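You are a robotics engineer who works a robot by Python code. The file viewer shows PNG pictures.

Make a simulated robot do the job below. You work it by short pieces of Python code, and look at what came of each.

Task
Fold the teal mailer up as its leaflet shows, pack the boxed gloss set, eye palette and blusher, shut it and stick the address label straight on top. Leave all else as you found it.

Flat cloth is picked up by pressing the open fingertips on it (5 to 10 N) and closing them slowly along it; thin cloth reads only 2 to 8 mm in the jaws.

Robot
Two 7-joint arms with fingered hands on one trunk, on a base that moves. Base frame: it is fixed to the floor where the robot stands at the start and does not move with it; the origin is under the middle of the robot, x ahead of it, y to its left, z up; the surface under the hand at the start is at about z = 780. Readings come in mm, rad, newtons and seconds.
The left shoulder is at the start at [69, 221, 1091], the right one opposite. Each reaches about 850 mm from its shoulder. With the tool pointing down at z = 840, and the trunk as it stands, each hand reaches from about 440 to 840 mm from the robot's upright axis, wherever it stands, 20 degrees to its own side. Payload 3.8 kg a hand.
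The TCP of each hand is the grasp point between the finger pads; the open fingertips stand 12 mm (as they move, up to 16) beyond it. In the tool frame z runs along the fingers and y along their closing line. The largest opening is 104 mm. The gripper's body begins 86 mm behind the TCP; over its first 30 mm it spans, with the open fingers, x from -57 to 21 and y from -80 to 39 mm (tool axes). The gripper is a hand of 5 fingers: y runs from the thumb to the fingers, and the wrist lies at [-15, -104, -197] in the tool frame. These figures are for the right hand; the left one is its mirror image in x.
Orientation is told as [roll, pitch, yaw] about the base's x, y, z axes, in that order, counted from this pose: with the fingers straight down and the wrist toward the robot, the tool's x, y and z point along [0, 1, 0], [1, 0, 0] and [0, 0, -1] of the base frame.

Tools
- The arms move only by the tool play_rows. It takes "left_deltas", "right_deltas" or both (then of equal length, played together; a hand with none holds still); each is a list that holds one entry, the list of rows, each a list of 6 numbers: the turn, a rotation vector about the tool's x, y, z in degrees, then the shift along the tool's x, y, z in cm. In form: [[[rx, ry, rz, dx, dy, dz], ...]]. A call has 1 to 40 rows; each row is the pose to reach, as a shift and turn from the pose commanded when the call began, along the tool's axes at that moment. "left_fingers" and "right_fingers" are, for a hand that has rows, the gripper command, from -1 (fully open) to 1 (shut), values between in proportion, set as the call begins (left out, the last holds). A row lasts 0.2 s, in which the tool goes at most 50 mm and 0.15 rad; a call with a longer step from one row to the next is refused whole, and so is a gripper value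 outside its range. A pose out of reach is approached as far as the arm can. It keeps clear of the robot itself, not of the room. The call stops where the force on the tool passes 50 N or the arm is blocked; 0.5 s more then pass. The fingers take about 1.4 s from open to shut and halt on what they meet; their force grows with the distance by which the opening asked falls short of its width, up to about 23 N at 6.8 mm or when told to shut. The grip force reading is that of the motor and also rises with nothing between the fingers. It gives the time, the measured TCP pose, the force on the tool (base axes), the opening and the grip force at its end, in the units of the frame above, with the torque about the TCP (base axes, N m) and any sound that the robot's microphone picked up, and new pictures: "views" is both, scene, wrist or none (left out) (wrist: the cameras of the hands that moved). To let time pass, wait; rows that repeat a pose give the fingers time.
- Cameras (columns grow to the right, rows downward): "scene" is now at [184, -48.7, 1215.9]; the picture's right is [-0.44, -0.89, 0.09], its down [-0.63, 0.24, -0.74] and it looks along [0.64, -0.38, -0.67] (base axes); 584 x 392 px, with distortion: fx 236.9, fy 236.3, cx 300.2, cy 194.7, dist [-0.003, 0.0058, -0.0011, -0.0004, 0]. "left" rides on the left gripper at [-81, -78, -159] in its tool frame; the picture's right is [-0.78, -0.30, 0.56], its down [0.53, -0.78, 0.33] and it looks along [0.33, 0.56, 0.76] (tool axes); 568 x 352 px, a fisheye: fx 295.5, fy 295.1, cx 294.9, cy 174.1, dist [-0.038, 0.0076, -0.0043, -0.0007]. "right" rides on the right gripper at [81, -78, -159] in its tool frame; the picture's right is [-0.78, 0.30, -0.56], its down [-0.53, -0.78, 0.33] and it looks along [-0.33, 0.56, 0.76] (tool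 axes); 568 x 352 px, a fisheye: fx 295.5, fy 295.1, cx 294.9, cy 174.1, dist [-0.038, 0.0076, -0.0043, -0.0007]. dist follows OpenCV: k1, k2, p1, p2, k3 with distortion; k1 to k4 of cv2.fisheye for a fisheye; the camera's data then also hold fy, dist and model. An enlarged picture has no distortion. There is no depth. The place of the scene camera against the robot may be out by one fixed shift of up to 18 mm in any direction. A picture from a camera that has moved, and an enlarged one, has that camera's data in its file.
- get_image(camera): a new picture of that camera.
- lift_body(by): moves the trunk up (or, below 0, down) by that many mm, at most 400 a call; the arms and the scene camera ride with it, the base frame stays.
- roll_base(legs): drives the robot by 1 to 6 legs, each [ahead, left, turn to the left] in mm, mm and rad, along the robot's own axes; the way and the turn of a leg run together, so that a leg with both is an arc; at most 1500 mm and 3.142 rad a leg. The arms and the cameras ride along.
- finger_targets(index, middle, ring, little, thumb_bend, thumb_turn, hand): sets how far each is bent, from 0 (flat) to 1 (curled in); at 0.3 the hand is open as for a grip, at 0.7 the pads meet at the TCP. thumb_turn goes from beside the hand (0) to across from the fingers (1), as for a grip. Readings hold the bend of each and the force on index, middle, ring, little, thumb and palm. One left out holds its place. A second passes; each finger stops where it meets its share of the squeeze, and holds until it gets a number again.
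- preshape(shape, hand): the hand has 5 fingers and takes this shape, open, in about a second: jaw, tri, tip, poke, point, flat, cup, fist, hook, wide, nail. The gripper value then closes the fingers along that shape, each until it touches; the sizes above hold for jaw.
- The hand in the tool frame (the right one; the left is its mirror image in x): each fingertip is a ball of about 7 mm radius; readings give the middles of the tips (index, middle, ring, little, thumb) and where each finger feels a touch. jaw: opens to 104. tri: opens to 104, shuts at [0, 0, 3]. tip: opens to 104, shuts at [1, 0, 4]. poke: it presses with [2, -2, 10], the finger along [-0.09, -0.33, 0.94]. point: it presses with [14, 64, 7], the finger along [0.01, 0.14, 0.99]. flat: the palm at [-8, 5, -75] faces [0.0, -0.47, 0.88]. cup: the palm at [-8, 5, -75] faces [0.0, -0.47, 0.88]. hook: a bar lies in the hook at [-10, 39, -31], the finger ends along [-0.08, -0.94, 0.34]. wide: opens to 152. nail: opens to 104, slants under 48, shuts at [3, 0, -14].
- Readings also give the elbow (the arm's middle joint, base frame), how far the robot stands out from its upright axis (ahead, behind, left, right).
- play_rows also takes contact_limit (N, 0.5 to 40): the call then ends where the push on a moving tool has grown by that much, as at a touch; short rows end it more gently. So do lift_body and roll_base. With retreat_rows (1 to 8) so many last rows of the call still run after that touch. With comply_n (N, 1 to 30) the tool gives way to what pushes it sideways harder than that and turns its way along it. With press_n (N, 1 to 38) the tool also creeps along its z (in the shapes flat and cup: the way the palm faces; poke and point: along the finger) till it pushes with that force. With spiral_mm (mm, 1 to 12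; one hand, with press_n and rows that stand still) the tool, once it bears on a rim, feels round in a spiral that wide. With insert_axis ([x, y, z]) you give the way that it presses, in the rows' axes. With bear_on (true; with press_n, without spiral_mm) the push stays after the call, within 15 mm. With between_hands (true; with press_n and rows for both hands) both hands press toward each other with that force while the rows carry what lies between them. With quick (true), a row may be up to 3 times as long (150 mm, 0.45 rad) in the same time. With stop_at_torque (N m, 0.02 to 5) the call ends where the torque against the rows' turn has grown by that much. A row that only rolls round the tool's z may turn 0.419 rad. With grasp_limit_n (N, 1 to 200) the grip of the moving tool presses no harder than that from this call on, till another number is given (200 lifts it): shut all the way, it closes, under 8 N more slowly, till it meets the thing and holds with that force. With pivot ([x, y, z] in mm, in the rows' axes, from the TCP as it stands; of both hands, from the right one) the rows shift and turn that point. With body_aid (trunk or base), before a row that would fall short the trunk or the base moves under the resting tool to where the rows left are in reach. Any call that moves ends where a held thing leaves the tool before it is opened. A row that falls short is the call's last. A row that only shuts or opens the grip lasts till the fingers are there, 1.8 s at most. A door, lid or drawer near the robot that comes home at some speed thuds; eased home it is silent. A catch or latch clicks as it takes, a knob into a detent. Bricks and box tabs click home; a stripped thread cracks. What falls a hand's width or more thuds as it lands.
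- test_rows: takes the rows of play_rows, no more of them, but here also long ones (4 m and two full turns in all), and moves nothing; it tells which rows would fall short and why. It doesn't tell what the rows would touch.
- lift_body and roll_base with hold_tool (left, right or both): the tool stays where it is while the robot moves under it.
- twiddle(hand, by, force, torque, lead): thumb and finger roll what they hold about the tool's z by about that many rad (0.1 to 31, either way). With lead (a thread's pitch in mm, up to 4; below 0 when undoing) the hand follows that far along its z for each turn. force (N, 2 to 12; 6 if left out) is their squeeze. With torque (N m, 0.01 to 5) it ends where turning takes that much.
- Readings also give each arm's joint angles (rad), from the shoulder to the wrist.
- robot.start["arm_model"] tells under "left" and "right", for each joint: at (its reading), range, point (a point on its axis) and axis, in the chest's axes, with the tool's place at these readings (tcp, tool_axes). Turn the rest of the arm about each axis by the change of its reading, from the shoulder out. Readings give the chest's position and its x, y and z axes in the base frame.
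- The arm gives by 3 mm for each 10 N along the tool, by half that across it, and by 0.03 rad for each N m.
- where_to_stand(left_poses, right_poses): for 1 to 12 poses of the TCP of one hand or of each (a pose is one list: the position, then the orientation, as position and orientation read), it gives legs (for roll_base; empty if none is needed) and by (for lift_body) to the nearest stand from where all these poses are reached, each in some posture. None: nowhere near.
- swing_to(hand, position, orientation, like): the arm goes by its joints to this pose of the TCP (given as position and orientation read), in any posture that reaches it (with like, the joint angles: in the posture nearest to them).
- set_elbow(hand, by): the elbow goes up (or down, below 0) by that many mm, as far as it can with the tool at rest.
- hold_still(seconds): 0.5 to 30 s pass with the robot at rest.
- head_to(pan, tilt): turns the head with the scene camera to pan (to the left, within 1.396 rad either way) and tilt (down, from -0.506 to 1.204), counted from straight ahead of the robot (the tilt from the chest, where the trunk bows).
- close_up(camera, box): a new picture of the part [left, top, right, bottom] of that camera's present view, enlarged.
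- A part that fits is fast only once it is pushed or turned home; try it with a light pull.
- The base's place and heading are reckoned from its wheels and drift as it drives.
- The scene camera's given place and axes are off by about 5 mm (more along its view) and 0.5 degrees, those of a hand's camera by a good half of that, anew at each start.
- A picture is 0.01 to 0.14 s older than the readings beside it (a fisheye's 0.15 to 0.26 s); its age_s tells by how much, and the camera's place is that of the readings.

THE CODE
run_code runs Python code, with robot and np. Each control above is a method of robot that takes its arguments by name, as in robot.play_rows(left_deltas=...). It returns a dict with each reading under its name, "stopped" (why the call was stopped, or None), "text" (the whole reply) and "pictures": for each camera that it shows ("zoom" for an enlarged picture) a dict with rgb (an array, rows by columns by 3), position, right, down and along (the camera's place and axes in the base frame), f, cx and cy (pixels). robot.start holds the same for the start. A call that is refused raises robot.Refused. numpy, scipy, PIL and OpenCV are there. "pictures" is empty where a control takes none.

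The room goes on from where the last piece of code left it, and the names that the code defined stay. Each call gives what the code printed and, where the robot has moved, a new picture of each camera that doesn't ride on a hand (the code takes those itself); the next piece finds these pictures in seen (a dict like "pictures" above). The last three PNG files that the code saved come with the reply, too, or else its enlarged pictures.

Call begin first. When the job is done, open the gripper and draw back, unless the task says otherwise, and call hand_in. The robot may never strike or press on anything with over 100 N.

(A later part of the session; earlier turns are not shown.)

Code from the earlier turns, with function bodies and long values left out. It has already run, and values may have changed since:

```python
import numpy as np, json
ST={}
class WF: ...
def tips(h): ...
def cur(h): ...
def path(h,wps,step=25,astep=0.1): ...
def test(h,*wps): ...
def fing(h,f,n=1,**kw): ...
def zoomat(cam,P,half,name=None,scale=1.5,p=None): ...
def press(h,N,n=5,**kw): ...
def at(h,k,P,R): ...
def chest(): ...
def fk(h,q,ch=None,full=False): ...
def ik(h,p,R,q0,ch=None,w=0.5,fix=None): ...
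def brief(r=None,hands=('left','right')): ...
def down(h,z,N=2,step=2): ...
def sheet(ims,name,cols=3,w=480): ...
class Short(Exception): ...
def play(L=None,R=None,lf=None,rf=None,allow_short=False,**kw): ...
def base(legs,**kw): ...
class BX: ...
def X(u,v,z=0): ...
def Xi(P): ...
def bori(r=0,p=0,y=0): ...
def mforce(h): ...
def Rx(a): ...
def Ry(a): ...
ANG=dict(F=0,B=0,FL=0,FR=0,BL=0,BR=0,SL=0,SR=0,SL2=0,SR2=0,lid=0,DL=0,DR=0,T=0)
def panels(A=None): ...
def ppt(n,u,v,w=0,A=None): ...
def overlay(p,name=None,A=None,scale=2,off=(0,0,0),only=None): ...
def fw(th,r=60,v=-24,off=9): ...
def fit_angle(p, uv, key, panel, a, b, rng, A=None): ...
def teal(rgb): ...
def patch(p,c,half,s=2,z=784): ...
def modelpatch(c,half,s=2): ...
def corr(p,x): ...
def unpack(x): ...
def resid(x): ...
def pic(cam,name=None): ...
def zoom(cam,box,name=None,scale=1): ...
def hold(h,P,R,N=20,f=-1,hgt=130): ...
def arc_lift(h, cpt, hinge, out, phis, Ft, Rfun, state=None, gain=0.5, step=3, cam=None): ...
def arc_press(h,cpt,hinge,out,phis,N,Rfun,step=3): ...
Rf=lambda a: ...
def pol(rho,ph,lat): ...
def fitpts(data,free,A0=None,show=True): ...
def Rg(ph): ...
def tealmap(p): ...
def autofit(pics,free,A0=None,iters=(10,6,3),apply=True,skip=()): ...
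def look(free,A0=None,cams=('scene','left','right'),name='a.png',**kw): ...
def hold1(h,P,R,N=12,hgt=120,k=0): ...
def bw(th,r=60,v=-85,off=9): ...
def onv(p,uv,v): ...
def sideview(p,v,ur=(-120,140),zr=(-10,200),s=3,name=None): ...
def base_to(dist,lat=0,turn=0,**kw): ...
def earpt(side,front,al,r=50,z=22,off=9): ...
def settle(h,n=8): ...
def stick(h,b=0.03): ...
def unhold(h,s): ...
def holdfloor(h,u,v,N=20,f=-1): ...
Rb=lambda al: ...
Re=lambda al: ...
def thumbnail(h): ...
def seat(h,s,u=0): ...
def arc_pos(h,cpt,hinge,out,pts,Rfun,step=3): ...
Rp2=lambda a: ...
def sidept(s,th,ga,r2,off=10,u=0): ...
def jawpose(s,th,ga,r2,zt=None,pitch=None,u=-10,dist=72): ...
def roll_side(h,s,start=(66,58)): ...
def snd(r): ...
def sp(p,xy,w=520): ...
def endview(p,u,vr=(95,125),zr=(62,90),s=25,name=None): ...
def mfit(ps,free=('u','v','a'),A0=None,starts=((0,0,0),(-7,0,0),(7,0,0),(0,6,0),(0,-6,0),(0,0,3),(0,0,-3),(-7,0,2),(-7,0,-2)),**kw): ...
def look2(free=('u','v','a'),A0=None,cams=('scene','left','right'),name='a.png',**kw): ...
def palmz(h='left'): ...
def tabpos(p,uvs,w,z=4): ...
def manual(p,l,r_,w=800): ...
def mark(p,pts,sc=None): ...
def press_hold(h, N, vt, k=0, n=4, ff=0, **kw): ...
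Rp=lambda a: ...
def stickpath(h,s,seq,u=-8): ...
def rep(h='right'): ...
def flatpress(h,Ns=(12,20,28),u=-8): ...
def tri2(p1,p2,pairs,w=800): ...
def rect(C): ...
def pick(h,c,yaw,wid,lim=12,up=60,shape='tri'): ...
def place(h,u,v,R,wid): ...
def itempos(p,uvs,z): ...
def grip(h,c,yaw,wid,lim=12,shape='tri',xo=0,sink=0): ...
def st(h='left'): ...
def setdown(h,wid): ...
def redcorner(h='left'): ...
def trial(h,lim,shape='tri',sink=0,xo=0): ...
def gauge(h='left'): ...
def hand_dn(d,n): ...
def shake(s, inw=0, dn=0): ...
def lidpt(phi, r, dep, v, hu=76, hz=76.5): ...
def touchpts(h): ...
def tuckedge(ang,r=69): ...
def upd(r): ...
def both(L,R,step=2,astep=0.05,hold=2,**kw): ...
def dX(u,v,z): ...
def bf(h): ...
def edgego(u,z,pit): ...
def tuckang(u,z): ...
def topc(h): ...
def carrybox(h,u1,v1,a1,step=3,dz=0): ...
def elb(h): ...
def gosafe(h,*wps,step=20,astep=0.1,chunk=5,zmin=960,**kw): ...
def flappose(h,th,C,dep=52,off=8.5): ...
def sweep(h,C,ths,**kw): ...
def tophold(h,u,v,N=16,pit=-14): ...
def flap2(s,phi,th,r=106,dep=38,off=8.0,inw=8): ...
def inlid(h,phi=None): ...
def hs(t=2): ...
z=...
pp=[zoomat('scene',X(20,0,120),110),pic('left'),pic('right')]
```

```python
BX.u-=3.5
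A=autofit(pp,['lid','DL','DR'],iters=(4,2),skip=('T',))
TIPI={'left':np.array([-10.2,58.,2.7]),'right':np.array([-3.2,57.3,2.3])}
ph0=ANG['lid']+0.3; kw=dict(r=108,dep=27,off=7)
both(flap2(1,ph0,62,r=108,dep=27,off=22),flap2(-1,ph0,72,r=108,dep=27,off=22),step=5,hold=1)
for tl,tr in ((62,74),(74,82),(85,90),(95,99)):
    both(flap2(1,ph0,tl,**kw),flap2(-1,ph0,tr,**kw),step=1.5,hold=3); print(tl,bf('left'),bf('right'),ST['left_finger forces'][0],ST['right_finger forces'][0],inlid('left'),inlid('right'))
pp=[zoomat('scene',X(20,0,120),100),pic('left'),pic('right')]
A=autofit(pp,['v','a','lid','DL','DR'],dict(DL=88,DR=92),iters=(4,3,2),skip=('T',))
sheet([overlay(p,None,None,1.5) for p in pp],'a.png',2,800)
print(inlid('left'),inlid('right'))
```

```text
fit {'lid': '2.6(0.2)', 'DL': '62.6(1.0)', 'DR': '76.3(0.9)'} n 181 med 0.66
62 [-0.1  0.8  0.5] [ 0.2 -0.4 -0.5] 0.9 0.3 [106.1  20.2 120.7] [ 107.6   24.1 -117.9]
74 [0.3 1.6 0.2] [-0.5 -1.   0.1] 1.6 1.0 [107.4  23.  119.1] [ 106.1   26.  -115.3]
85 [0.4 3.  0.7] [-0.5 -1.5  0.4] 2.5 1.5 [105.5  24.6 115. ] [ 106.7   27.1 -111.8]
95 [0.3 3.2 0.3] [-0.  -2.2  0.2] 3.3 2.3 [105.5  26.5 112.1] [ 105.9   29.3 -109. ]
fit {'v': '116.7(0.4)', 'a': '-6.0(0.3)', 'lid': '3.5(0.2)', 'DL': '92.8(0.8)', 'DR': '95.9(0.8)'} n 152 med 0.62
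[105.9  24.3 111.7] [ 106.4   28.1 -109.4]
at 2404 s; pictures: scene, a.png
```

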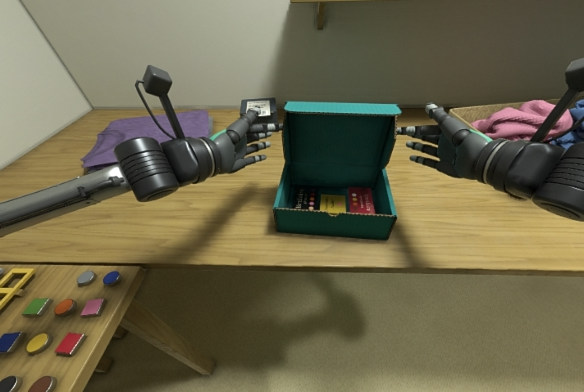

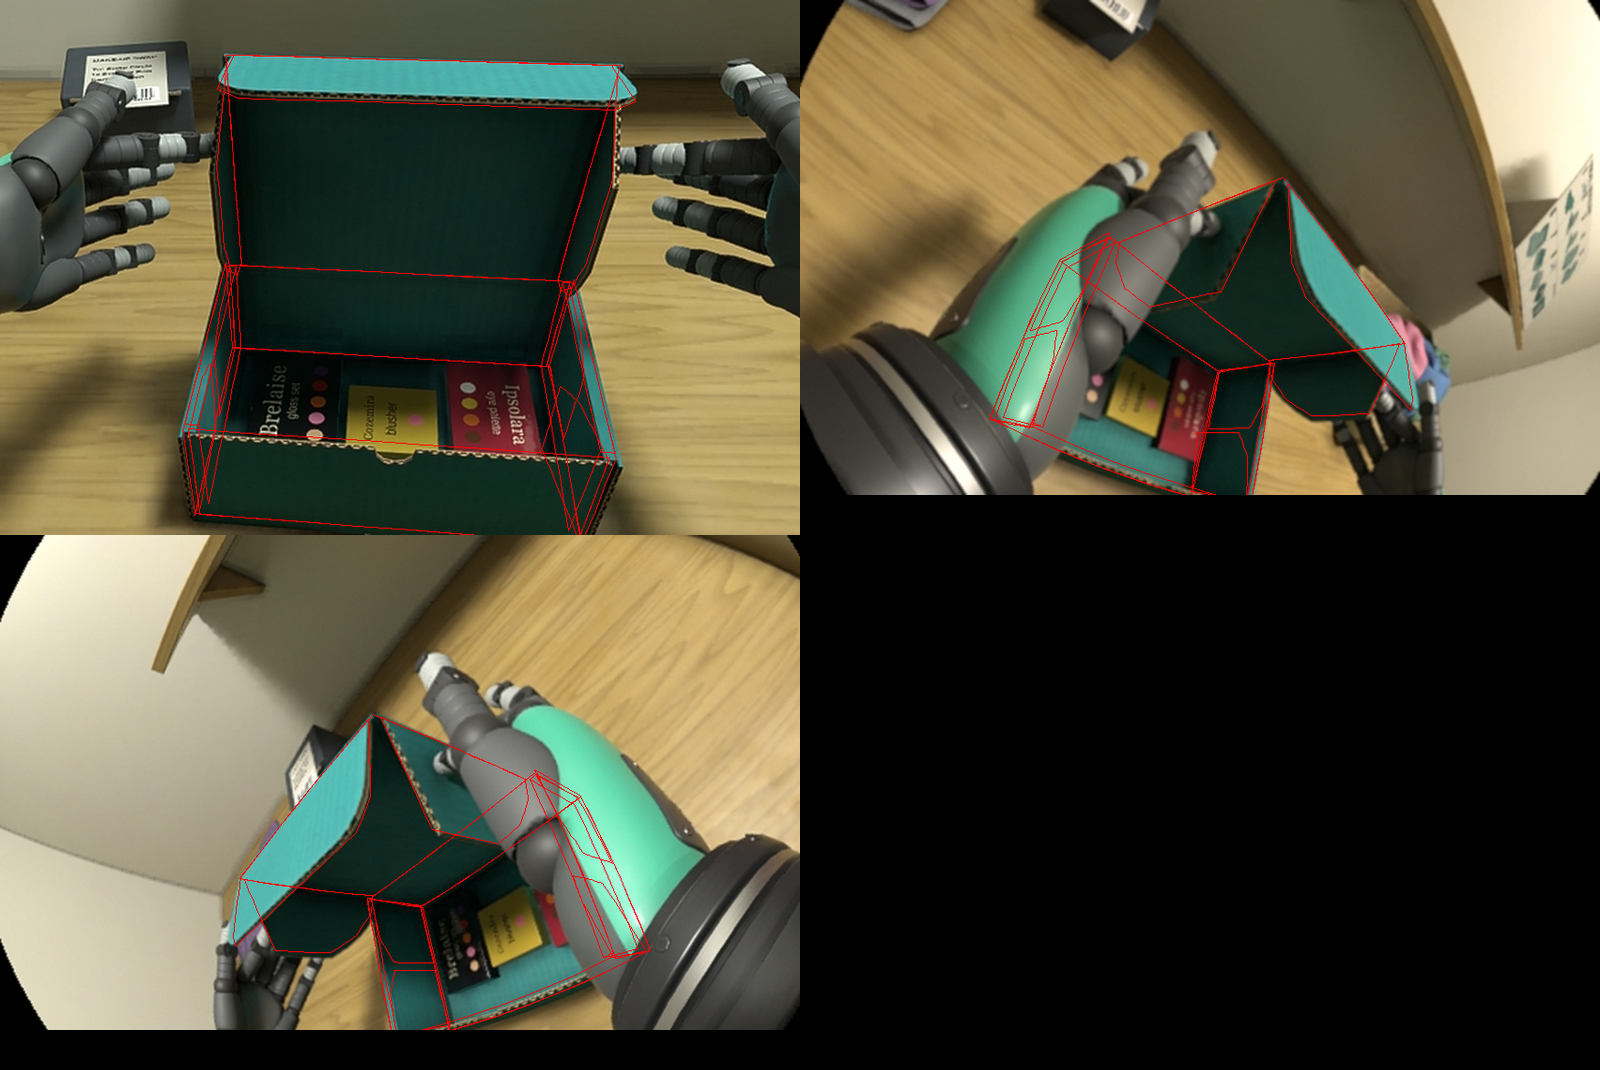

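```python
HU=np.array([75.5,0,77.5])
def carry(dphi,dr=0,n=None):
    seqs=[]
    n=n or max(2,int(abs(dphi)/1.2))
    for h in ('left','right'):
        p0,R0=cur(h); t=Xi(p0+R0@TIPI[h])-HU; rr=np.hypot(t[0],t[2]); a0=np.arctan2(-t[0],t[2]); seq=[]
        for k in range(1,n+1):
            a=a0+np.radians(dphi)*k/n; r_=rr+dr*k/n
            seq.append((X(*(HU+[-r_*np.sin(a),t[1],r_*np.cos(a)]))-R0@TIPI[h],R0))
        seqs.append(seq+[seq[-1]]*3)
    r=play(L=seqs[0],R=seqs[1]); print(bf('left'),bf('right'),ST['left_finger forces'][:2],ST['right_finger forces'][:2],np.round(Xi(tips('left')[0])),np.round(Xi(tips('right')[0])),r['stopped'])
carry(10,-0.5); carry(10,-0.5); carry(10,-0.5)
pp=[zoomat('scene',X(20,0,120),100),pic('left'),pic('right')]
A=autofit(pp,['lid'],dict(lid=28),iters=(10,5,2),skip=('T',))
sheet([overlay(p,None,None,1.5) for p in pp],'a.png',2,800)
print(inlid('left'),inlid('right'))
```

```text
[0.2 2.9 1. ] [ 0.3 -2.1  0.6] [3.2, 0.0] [2.2, 0.0] [ 27. 112. 174.] [  24. -108.  176.] None
[0.6 2.5 1.1] [ 0.8 -1.9  0.8] [2.7, 0.0] [1.9, 0.0] [ 12. 110. 165.] [   7. -108.  165.] None
[0.4 1.1 0.6] [ 0.  -0.7  0.5] [0.9, 0.0] [0.8, 0.0] [ -4. 108. 151.] [  -6. -108.  152.] None
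fit {'lid': '32.8(0.1)'} n 80 med 0.51
[105.1  26.6 107.7] [ 107.    27.7 -107.7]
at 2411 s; pictures: scene, a.png
```

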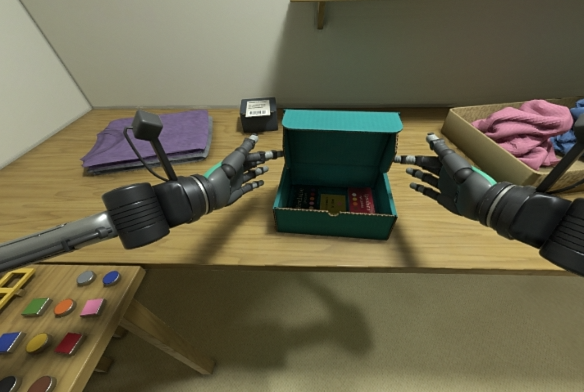

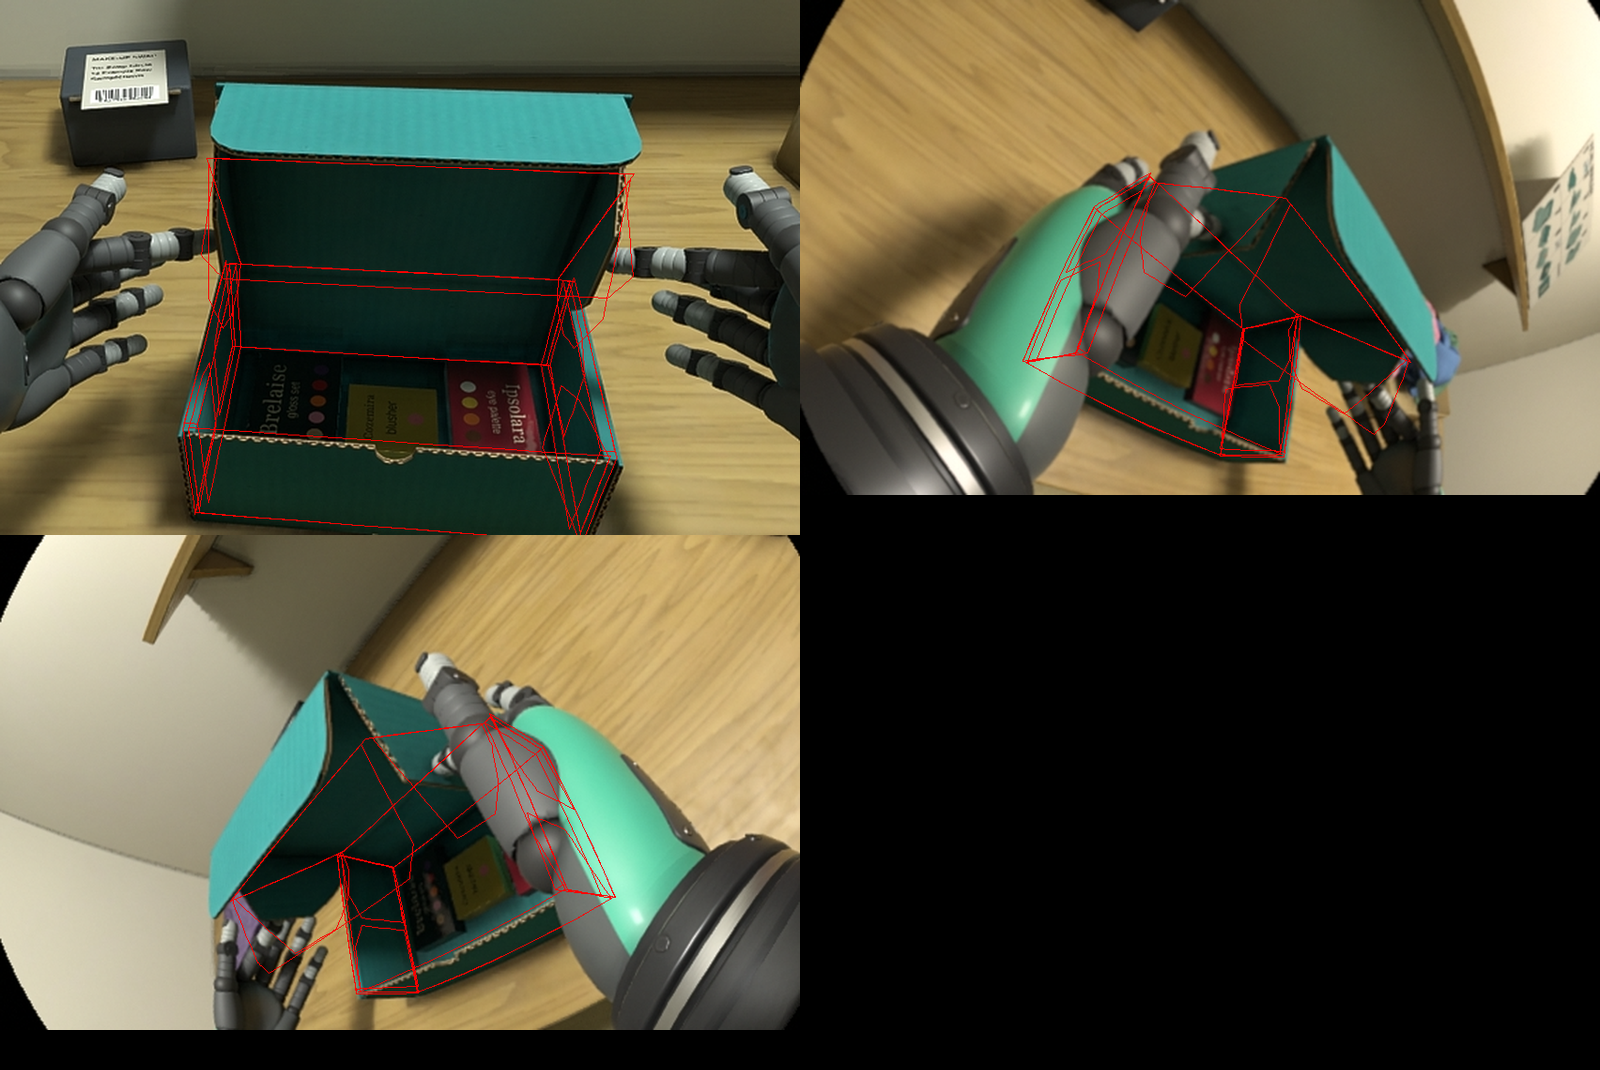

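```python
carry(-8,0)
both(cur('left')[0]+dX(6,26,0),cur('right')[0]+dX(6,-24,0),step=1.5,hold=1)
both(cur('left')[0]+dX(20,22,25),cur('right')[0]+dX(20,-22,25),step=6,hold=2)
pp=[zoomat('scene',X(20,0,120),110),pic('left'),pic('right')]
A=autofit(pp,['v','a','lid','DL','DR'],dict(DL=63,DR=75,lid=5),iters=(6,3,2),skip=('T',))
sheet([overlay(p,None,None,1.5) for p in pp],'a.png',2,800)
print(ST['left_fingertips'][0],ST['right_fingertips'][0])
```

```text
[-0.   1.2 -0.3] [-0.3 -0.6  0. ] [1.2, 0.1] [0.8, 0.0] [  5. 108. 161.] [   5. -107.  161.] None
fit {'v': '116.5(0.3)', 'a': '-6.2(0.3)', 'lid': '5.6(0.2)', 'DL': '72.0(1.2)', 'DR': '75.4(1.0)'} n 175 med 0.56
[-8.8, 56.4, 4.2] [-4.4, 57.3, 1.6]
at 2419 s; pictures: scene, a.png
```

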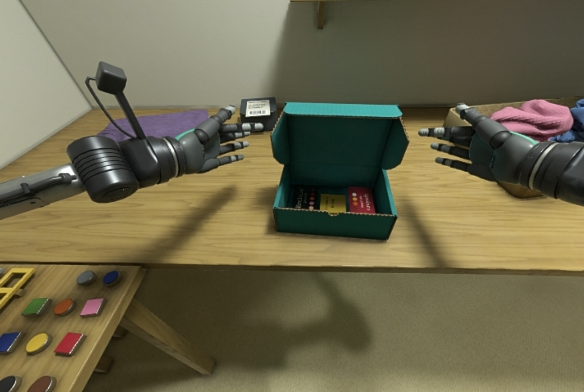

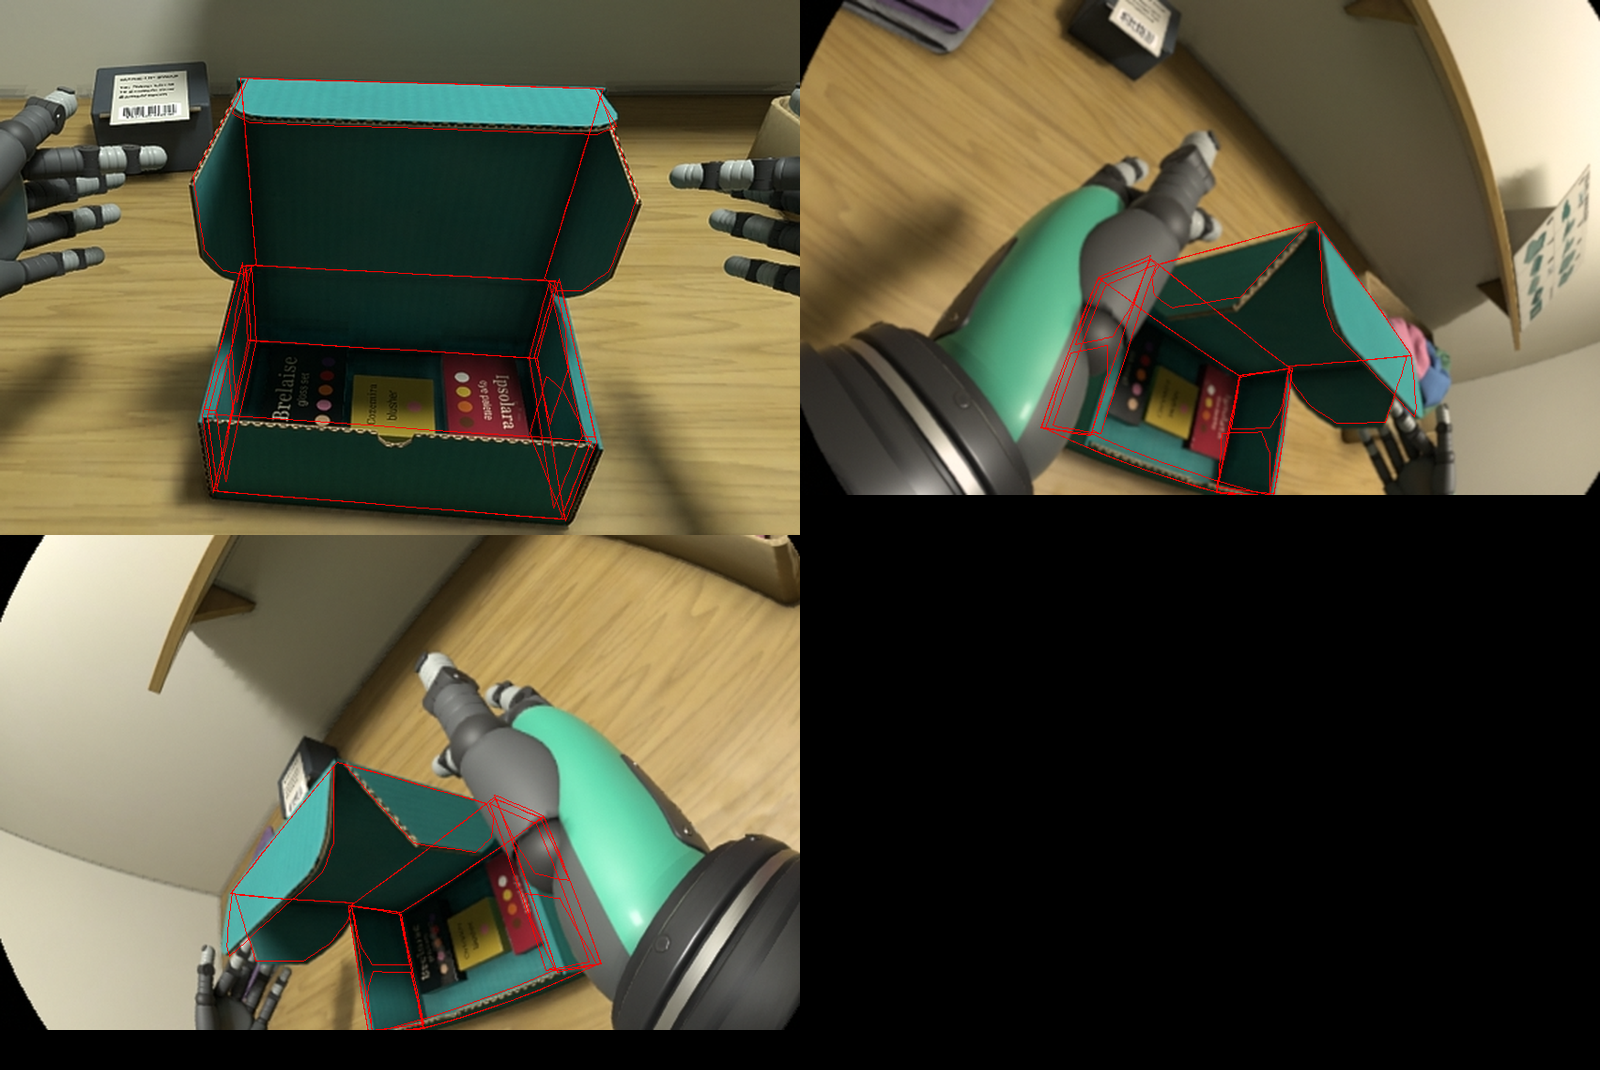

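```python
ph0=ANG['lid']+0.3
def gp(s,v,dep=11,r=120):
    h='left' if s>0 else 'right'; R=shake(s,8,20)
    return (X(*lidpt(ph0,r,dep,s*v,hu=75.5,hz=77.5))-R@TIPI[h],R)
both(gp(1,135,9),gp(-1,135,9),step=5,hold=1)
for v,dp in ((116,9),(113,10),(110.5,11),(108.5,11.5)):
    both(gp(1,v,dp),gp(-1,v,dp),step=1.2,hold=3); print(v,bf('left'),bf('right'),ST['left_finger forces'][0],ST['right_finger forces'][0],inlid('left'),inlid('right'))
def flapfit(A0=None,free=('v','lid','DL','DR')):
    global pp
    pp=[zoomat('scene',X(10,0,125),100),pic('left'),pic('right')]
    A=autofit(pp,list(free),A0,iters=(5,3,2),skip=('T',))
    sheet([overlay(p,None,None,1.5) for p in pp],'a.png',2,800); print(inlid('left'),inlid('right'))
flapfit(dict(DL=88,DR=90))
```

```text
116 [0.2 0.5 0. ] [0.2 0.4 0.1] 0.5 0.1 [118.1  10.1 113.8] [ 118.7   10.  -117.4]
113 [ 0.4  1.9 -0.4] [ 0.3 -1.3 -0.4] 1.7 0.9 [118.8  11.4 113.6] [ 119.    10.7 -114.3]
110.5 [0.3 3.2 0.1] [-0.3 -2.4  0.4] 3.0 2.5 [119.2  11.2 112.5] [ 118.1   10.9 -113.9]
108.5 [-0.3  4.2  0.2] [ 0.1 -3.6  0.8] 3.9 3.2 [118.7   7.7 112.7] [ 119.2   11.3 -112.7]
fit {'v': '116.1(0.4)', 'lid': '5.6(0.2)', 'DL': '79.1(1.5)', 'DR': '80.1(1.0)'} n 144 med 0.60
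[118.7   7.8 113.1] [ 119.2   11.5 -112.2]
at 2428 s; pictures: scene, a.png
```

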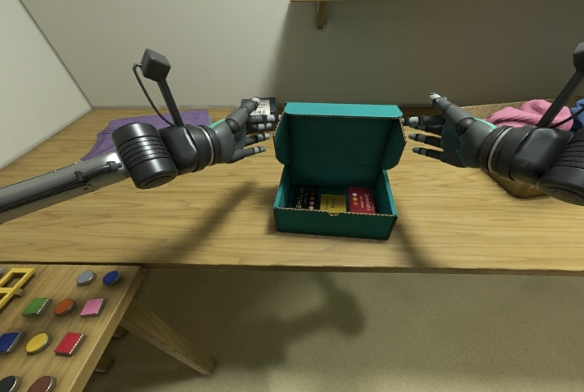

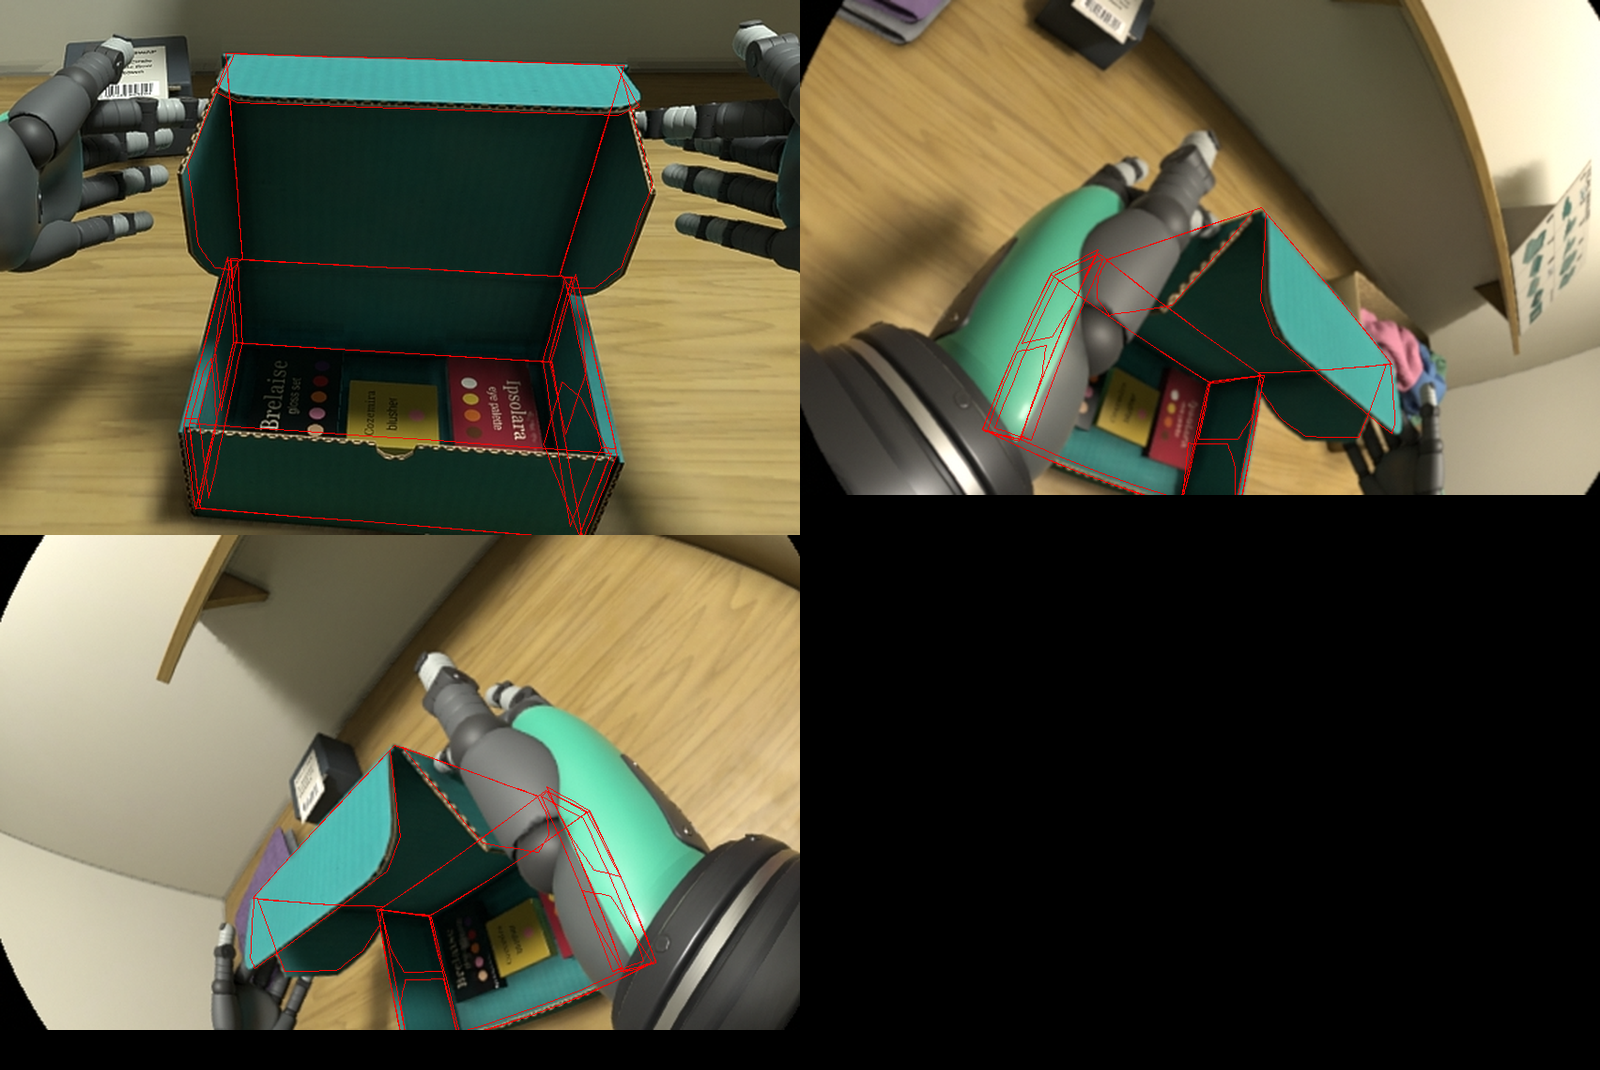

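```python
both(gp(1,124,10),gp(-1,124,10),step=1.5,hold=1)
both(gp(1,124,16),gp(-1,124,15),step=2,hold=1)
for v,dp in ((115,16.5),(111.5,17.5),(108.5,18.5),(106,19)):
    both(gp(1,v,dp+1),gp(-1,v,dp),step=1.2,hold=3); print(v,bf('left'),bf('right'),ST['left_finger forces'][0],ST['right_finger forces'][0],inlid('left'),inlid('right'))
flapfit(dict(DL=88,DR=90))
```

```text
115 [0.2 1.7 0.1] [-0.1 -0.9  0.4] 1.5 0.9 [118.2  19.3 113.9] [ 118.7   19.3 -117.3]
111.5 [-0.3  2.3  0.2] [-0.3 -2.2  0.4] 2.5 2.3 [118.7  18.  114.2] [ 117.9   18.9 -114.1]
108.5 [-0.4  3.7  0.4] [ 0.  -2.8  0.6] 3.7 3.1 [119.5  18.4 111.3] [ 118.7   17.2 -111.8]
106 [-0.2  4.4  0.4] [-0.  -3.8  0.8] 4.7 3.9 [119.   19.4 109. ] [ 119.8   19.5 -111.7]
fit {'v': '115.6(0.4)', 'lid': '6.0(0.2)', 'DL': '94.5(0.7)', 'DR': '93.4(0.8)'} n 139 med 0.53
[119.1  18.7 109.5] [ 119.9   18.7 -111.2]
at 2438 s; pictures: scene, a.png
```

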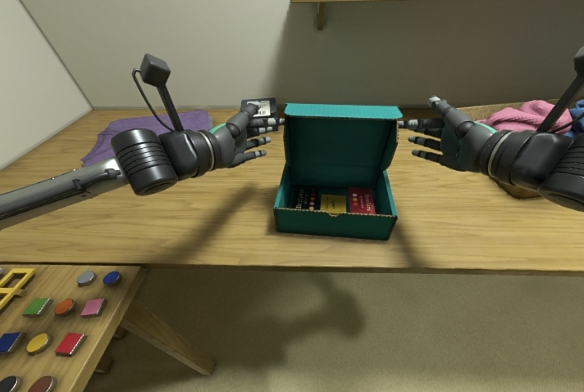

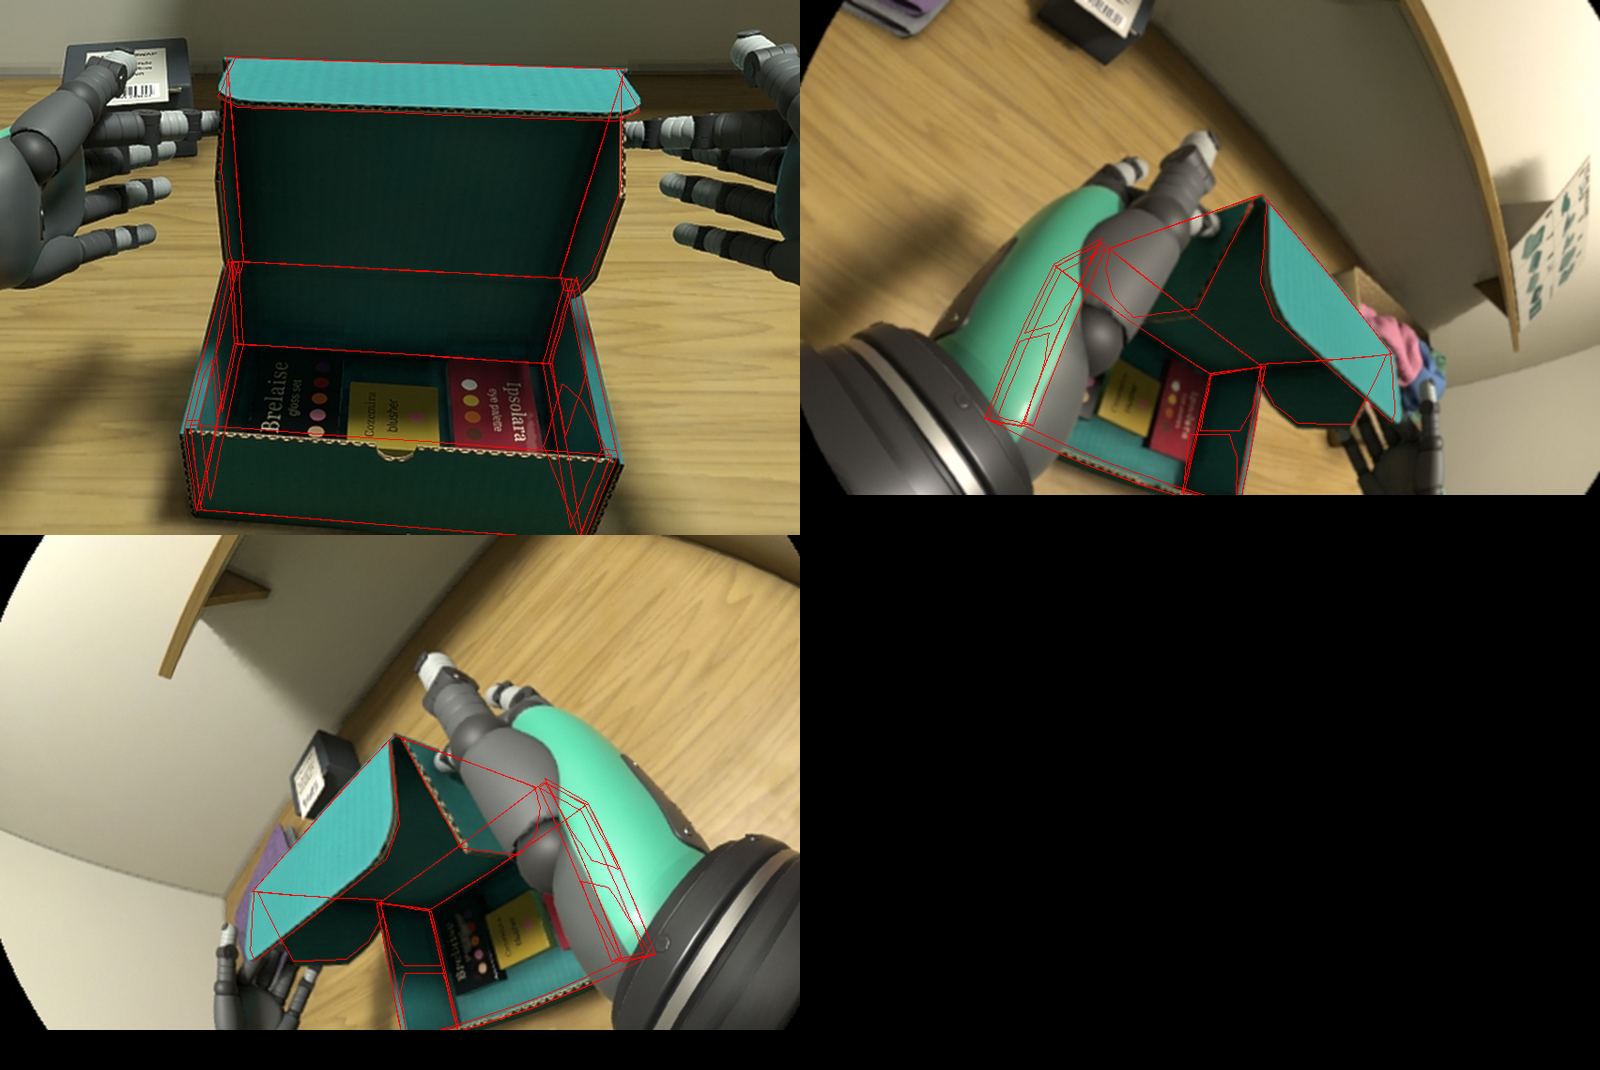

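```python
carry(7,-0.3); carry(7,-0.3); carry(6,-0.3)
flapfit(dict(lid=22),free=('lid','DL','DR'))
```

```text
[-0.2  4.2  0.9] [-0.1 -3.7  1.2] [3.9, 0.0] [3.6, 0.1] [ 31. 109. 190.] [  31. -112.  191.] None
[0.4 4.4 1.2] [ 0.  -3.8  1. ] [3.8, 0.1] [3.3, 0.0] [ 18. 109. 184.] [  20. -110.  184.] None
[-0.2  4.4  1.3] [ 0.1 -3.7  1.5] [3.9, 0.0] [3.4, 0.0] [  7. 110. 176.] [   7. -110.  178.] None
fit {'lid': '24.9(0.1)', 'DL': '97.4(1.2)', 'DR': '96.4(1.1)'} n 117 med 0.51
[118.6  20.3 109.7] [ 119.7   19.3 -110.2]
at 2444 s; pictures: scene, a.png
```

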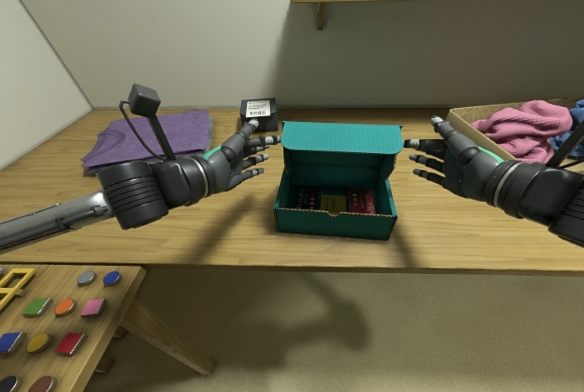

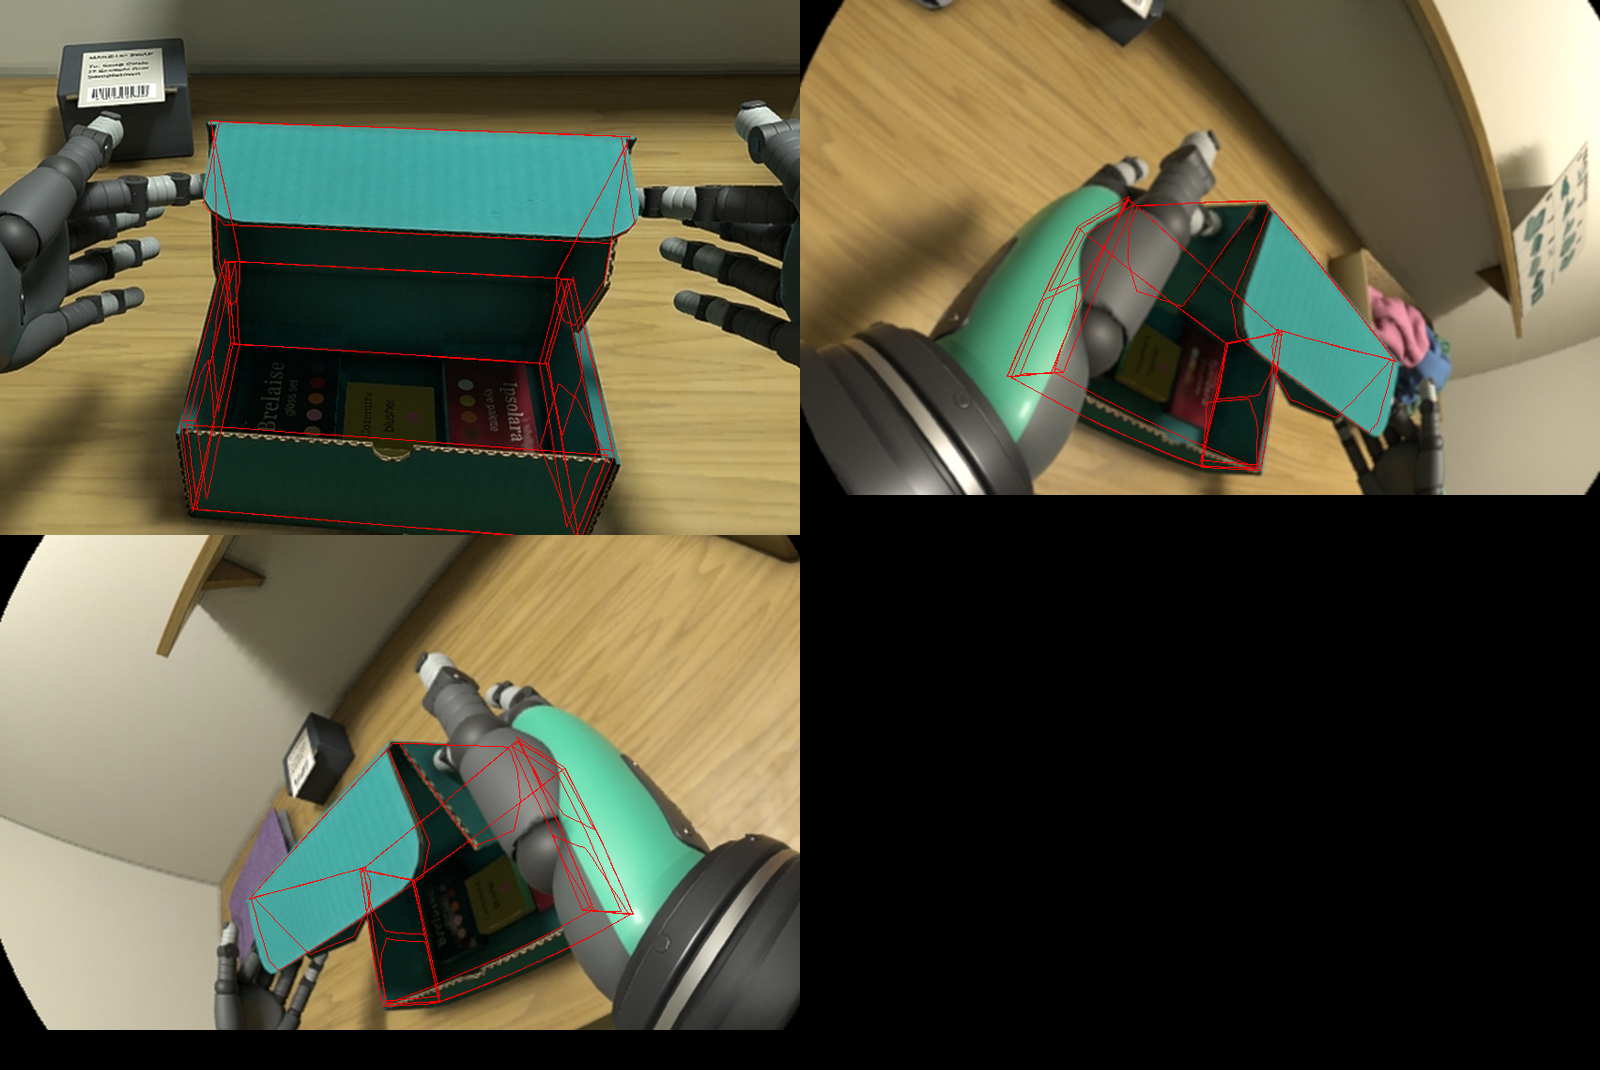

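```python
carry(8,-0.2); carry(8,-0.2); carry(9,-0.2)
flapfit(dict(lid=48,DL=95,DR=95),free=('lid',))
```

```text
[0.6 3.4 1.6] [ 0.2 -3.1  1.2] [3.2, 0.0] [3.1, 0.0] [ -6. 110. 165.] [  -5. -108.  166.] None
[0.5 3.6 1.6] [-0.1 -3.4  1. ] [3.4, 0.0] [2.9, 0.0] [-16. 110. 152.] [ -17. -108.  153.] None
[0.4 3.  1.5] [-0.1 -2.8  1.2] [2.7, 0.0] [2.5, 0.0] [-29. 108. 137.] [ -28. -107.  136.] None
fit {'lid': '48.5(0.1)'} n 80 med 0.50
[117.9  23.9 108. ] [ 116.6   24.1 -107.3]
at 2449 s; pictures: scene, a.png
```

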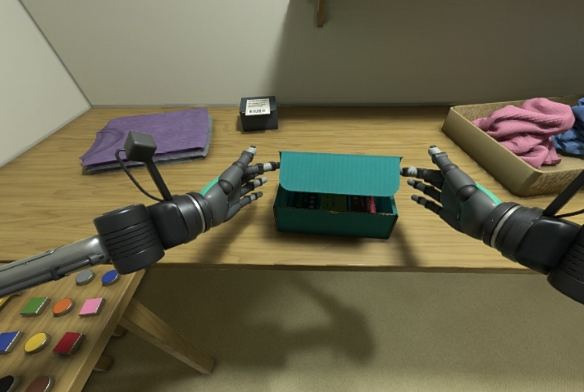

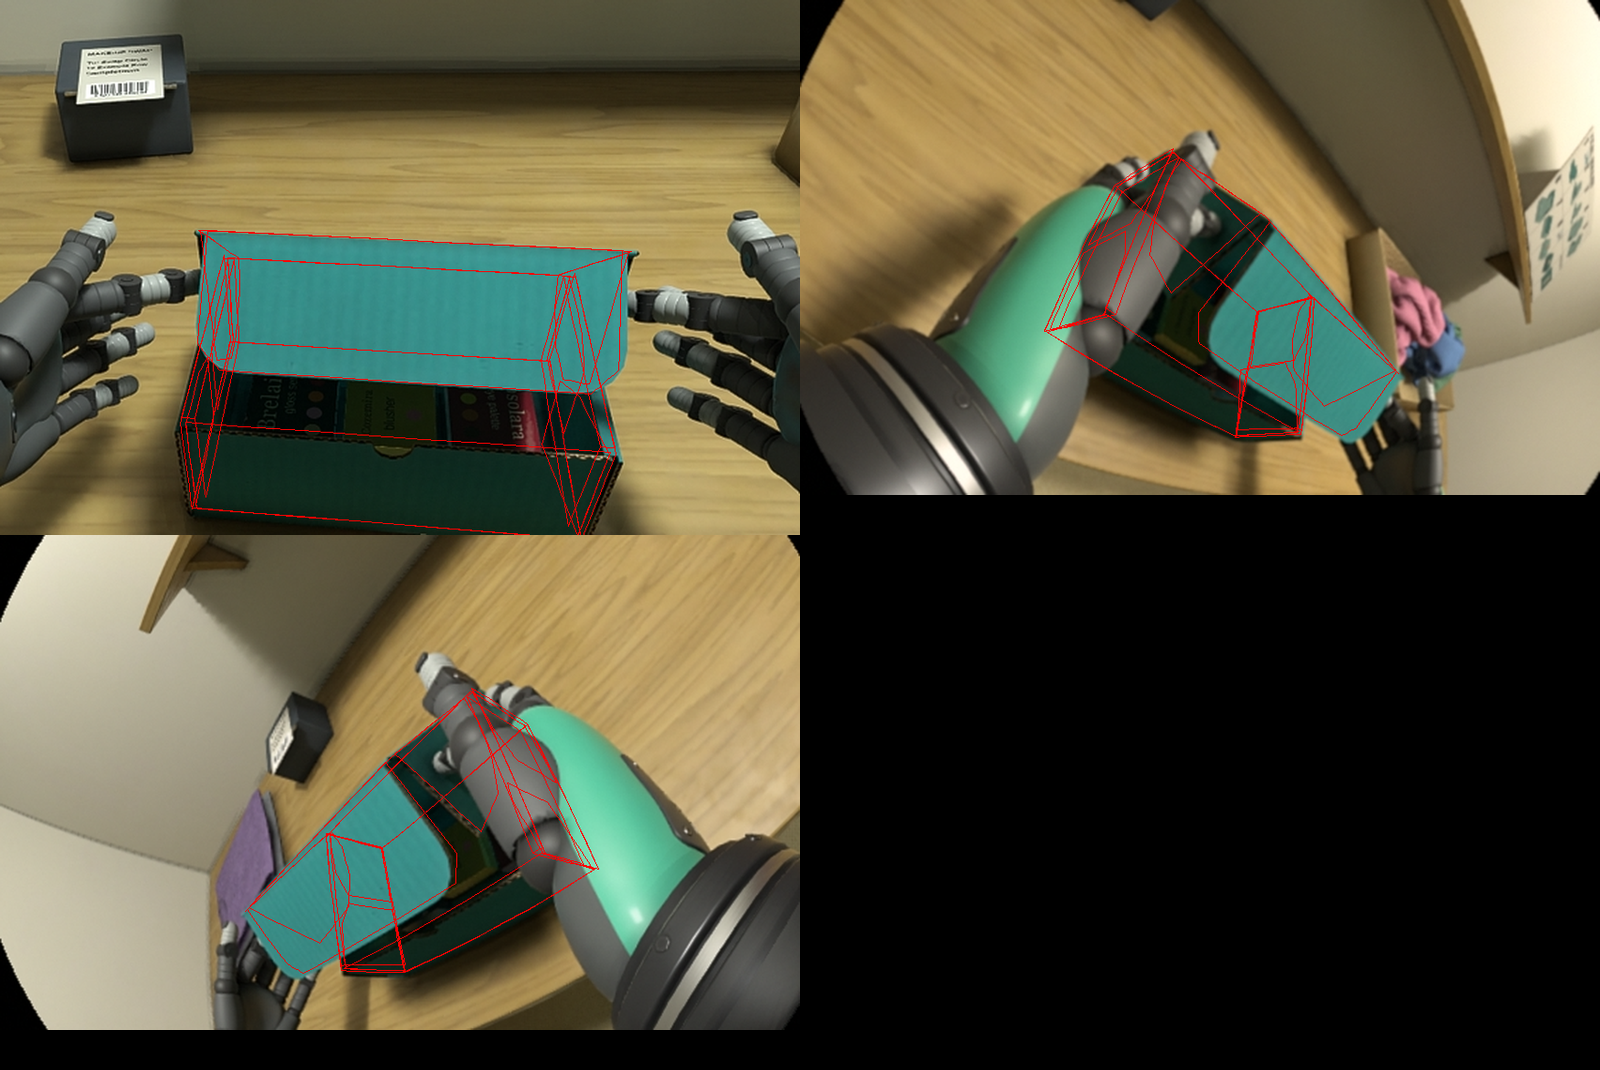

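```python
carry(7,-0.2); carry(7,-0.2)
flapfit(dict(lid=58,DL=98,DR=98,T=75),free=('lid',))
both(cur('left')[0]+dX(0,12,0),cur('right')[0]+dX(0,-12,0),step=1,hold=2); print(bf('left'),bf('right'),touchpts('left')[0],touchpts('right')[0])
both(cur('left')[0]+dX(20,70,25),cur('right')[0]+dX(20,-70,25),step=8,hold=2)
pp=[zoomat('scene',X(10,0,110),100),pic('left'),pic('right')]
sheet([overlay(p,None,dict(lid=42,T=75,DL=88,DR=88),1.5) for p in pp],'b.png',2,800)
```

```text
[0.5 1.4 0.3] [-0.2 -1.   0.1] [1.0, 0.1] [0.8, 0.1] [-35. 106. 124.] [ -34. -109.  125.] None
[0.3 0.5 0. ] [ 0.6 -0.3 -0.1] [0.0, 0.1] [0.0, 0.1] [-41. 106. 109.] [ -39. -106.  111.] None
fit {'lid': '53.3(0.2)'} n 102 med 0.96
[112.4  43.4 105.9] [ 112.1   41.3 -106.4]
[-0.1 -0.   0.6] [-0.2  0.3 -0.3] [-40.0, 113.2, 107.3] [-39.3, -111.2, 110.1]
at 2458 s; pictures: scene, a.png, b.png
```

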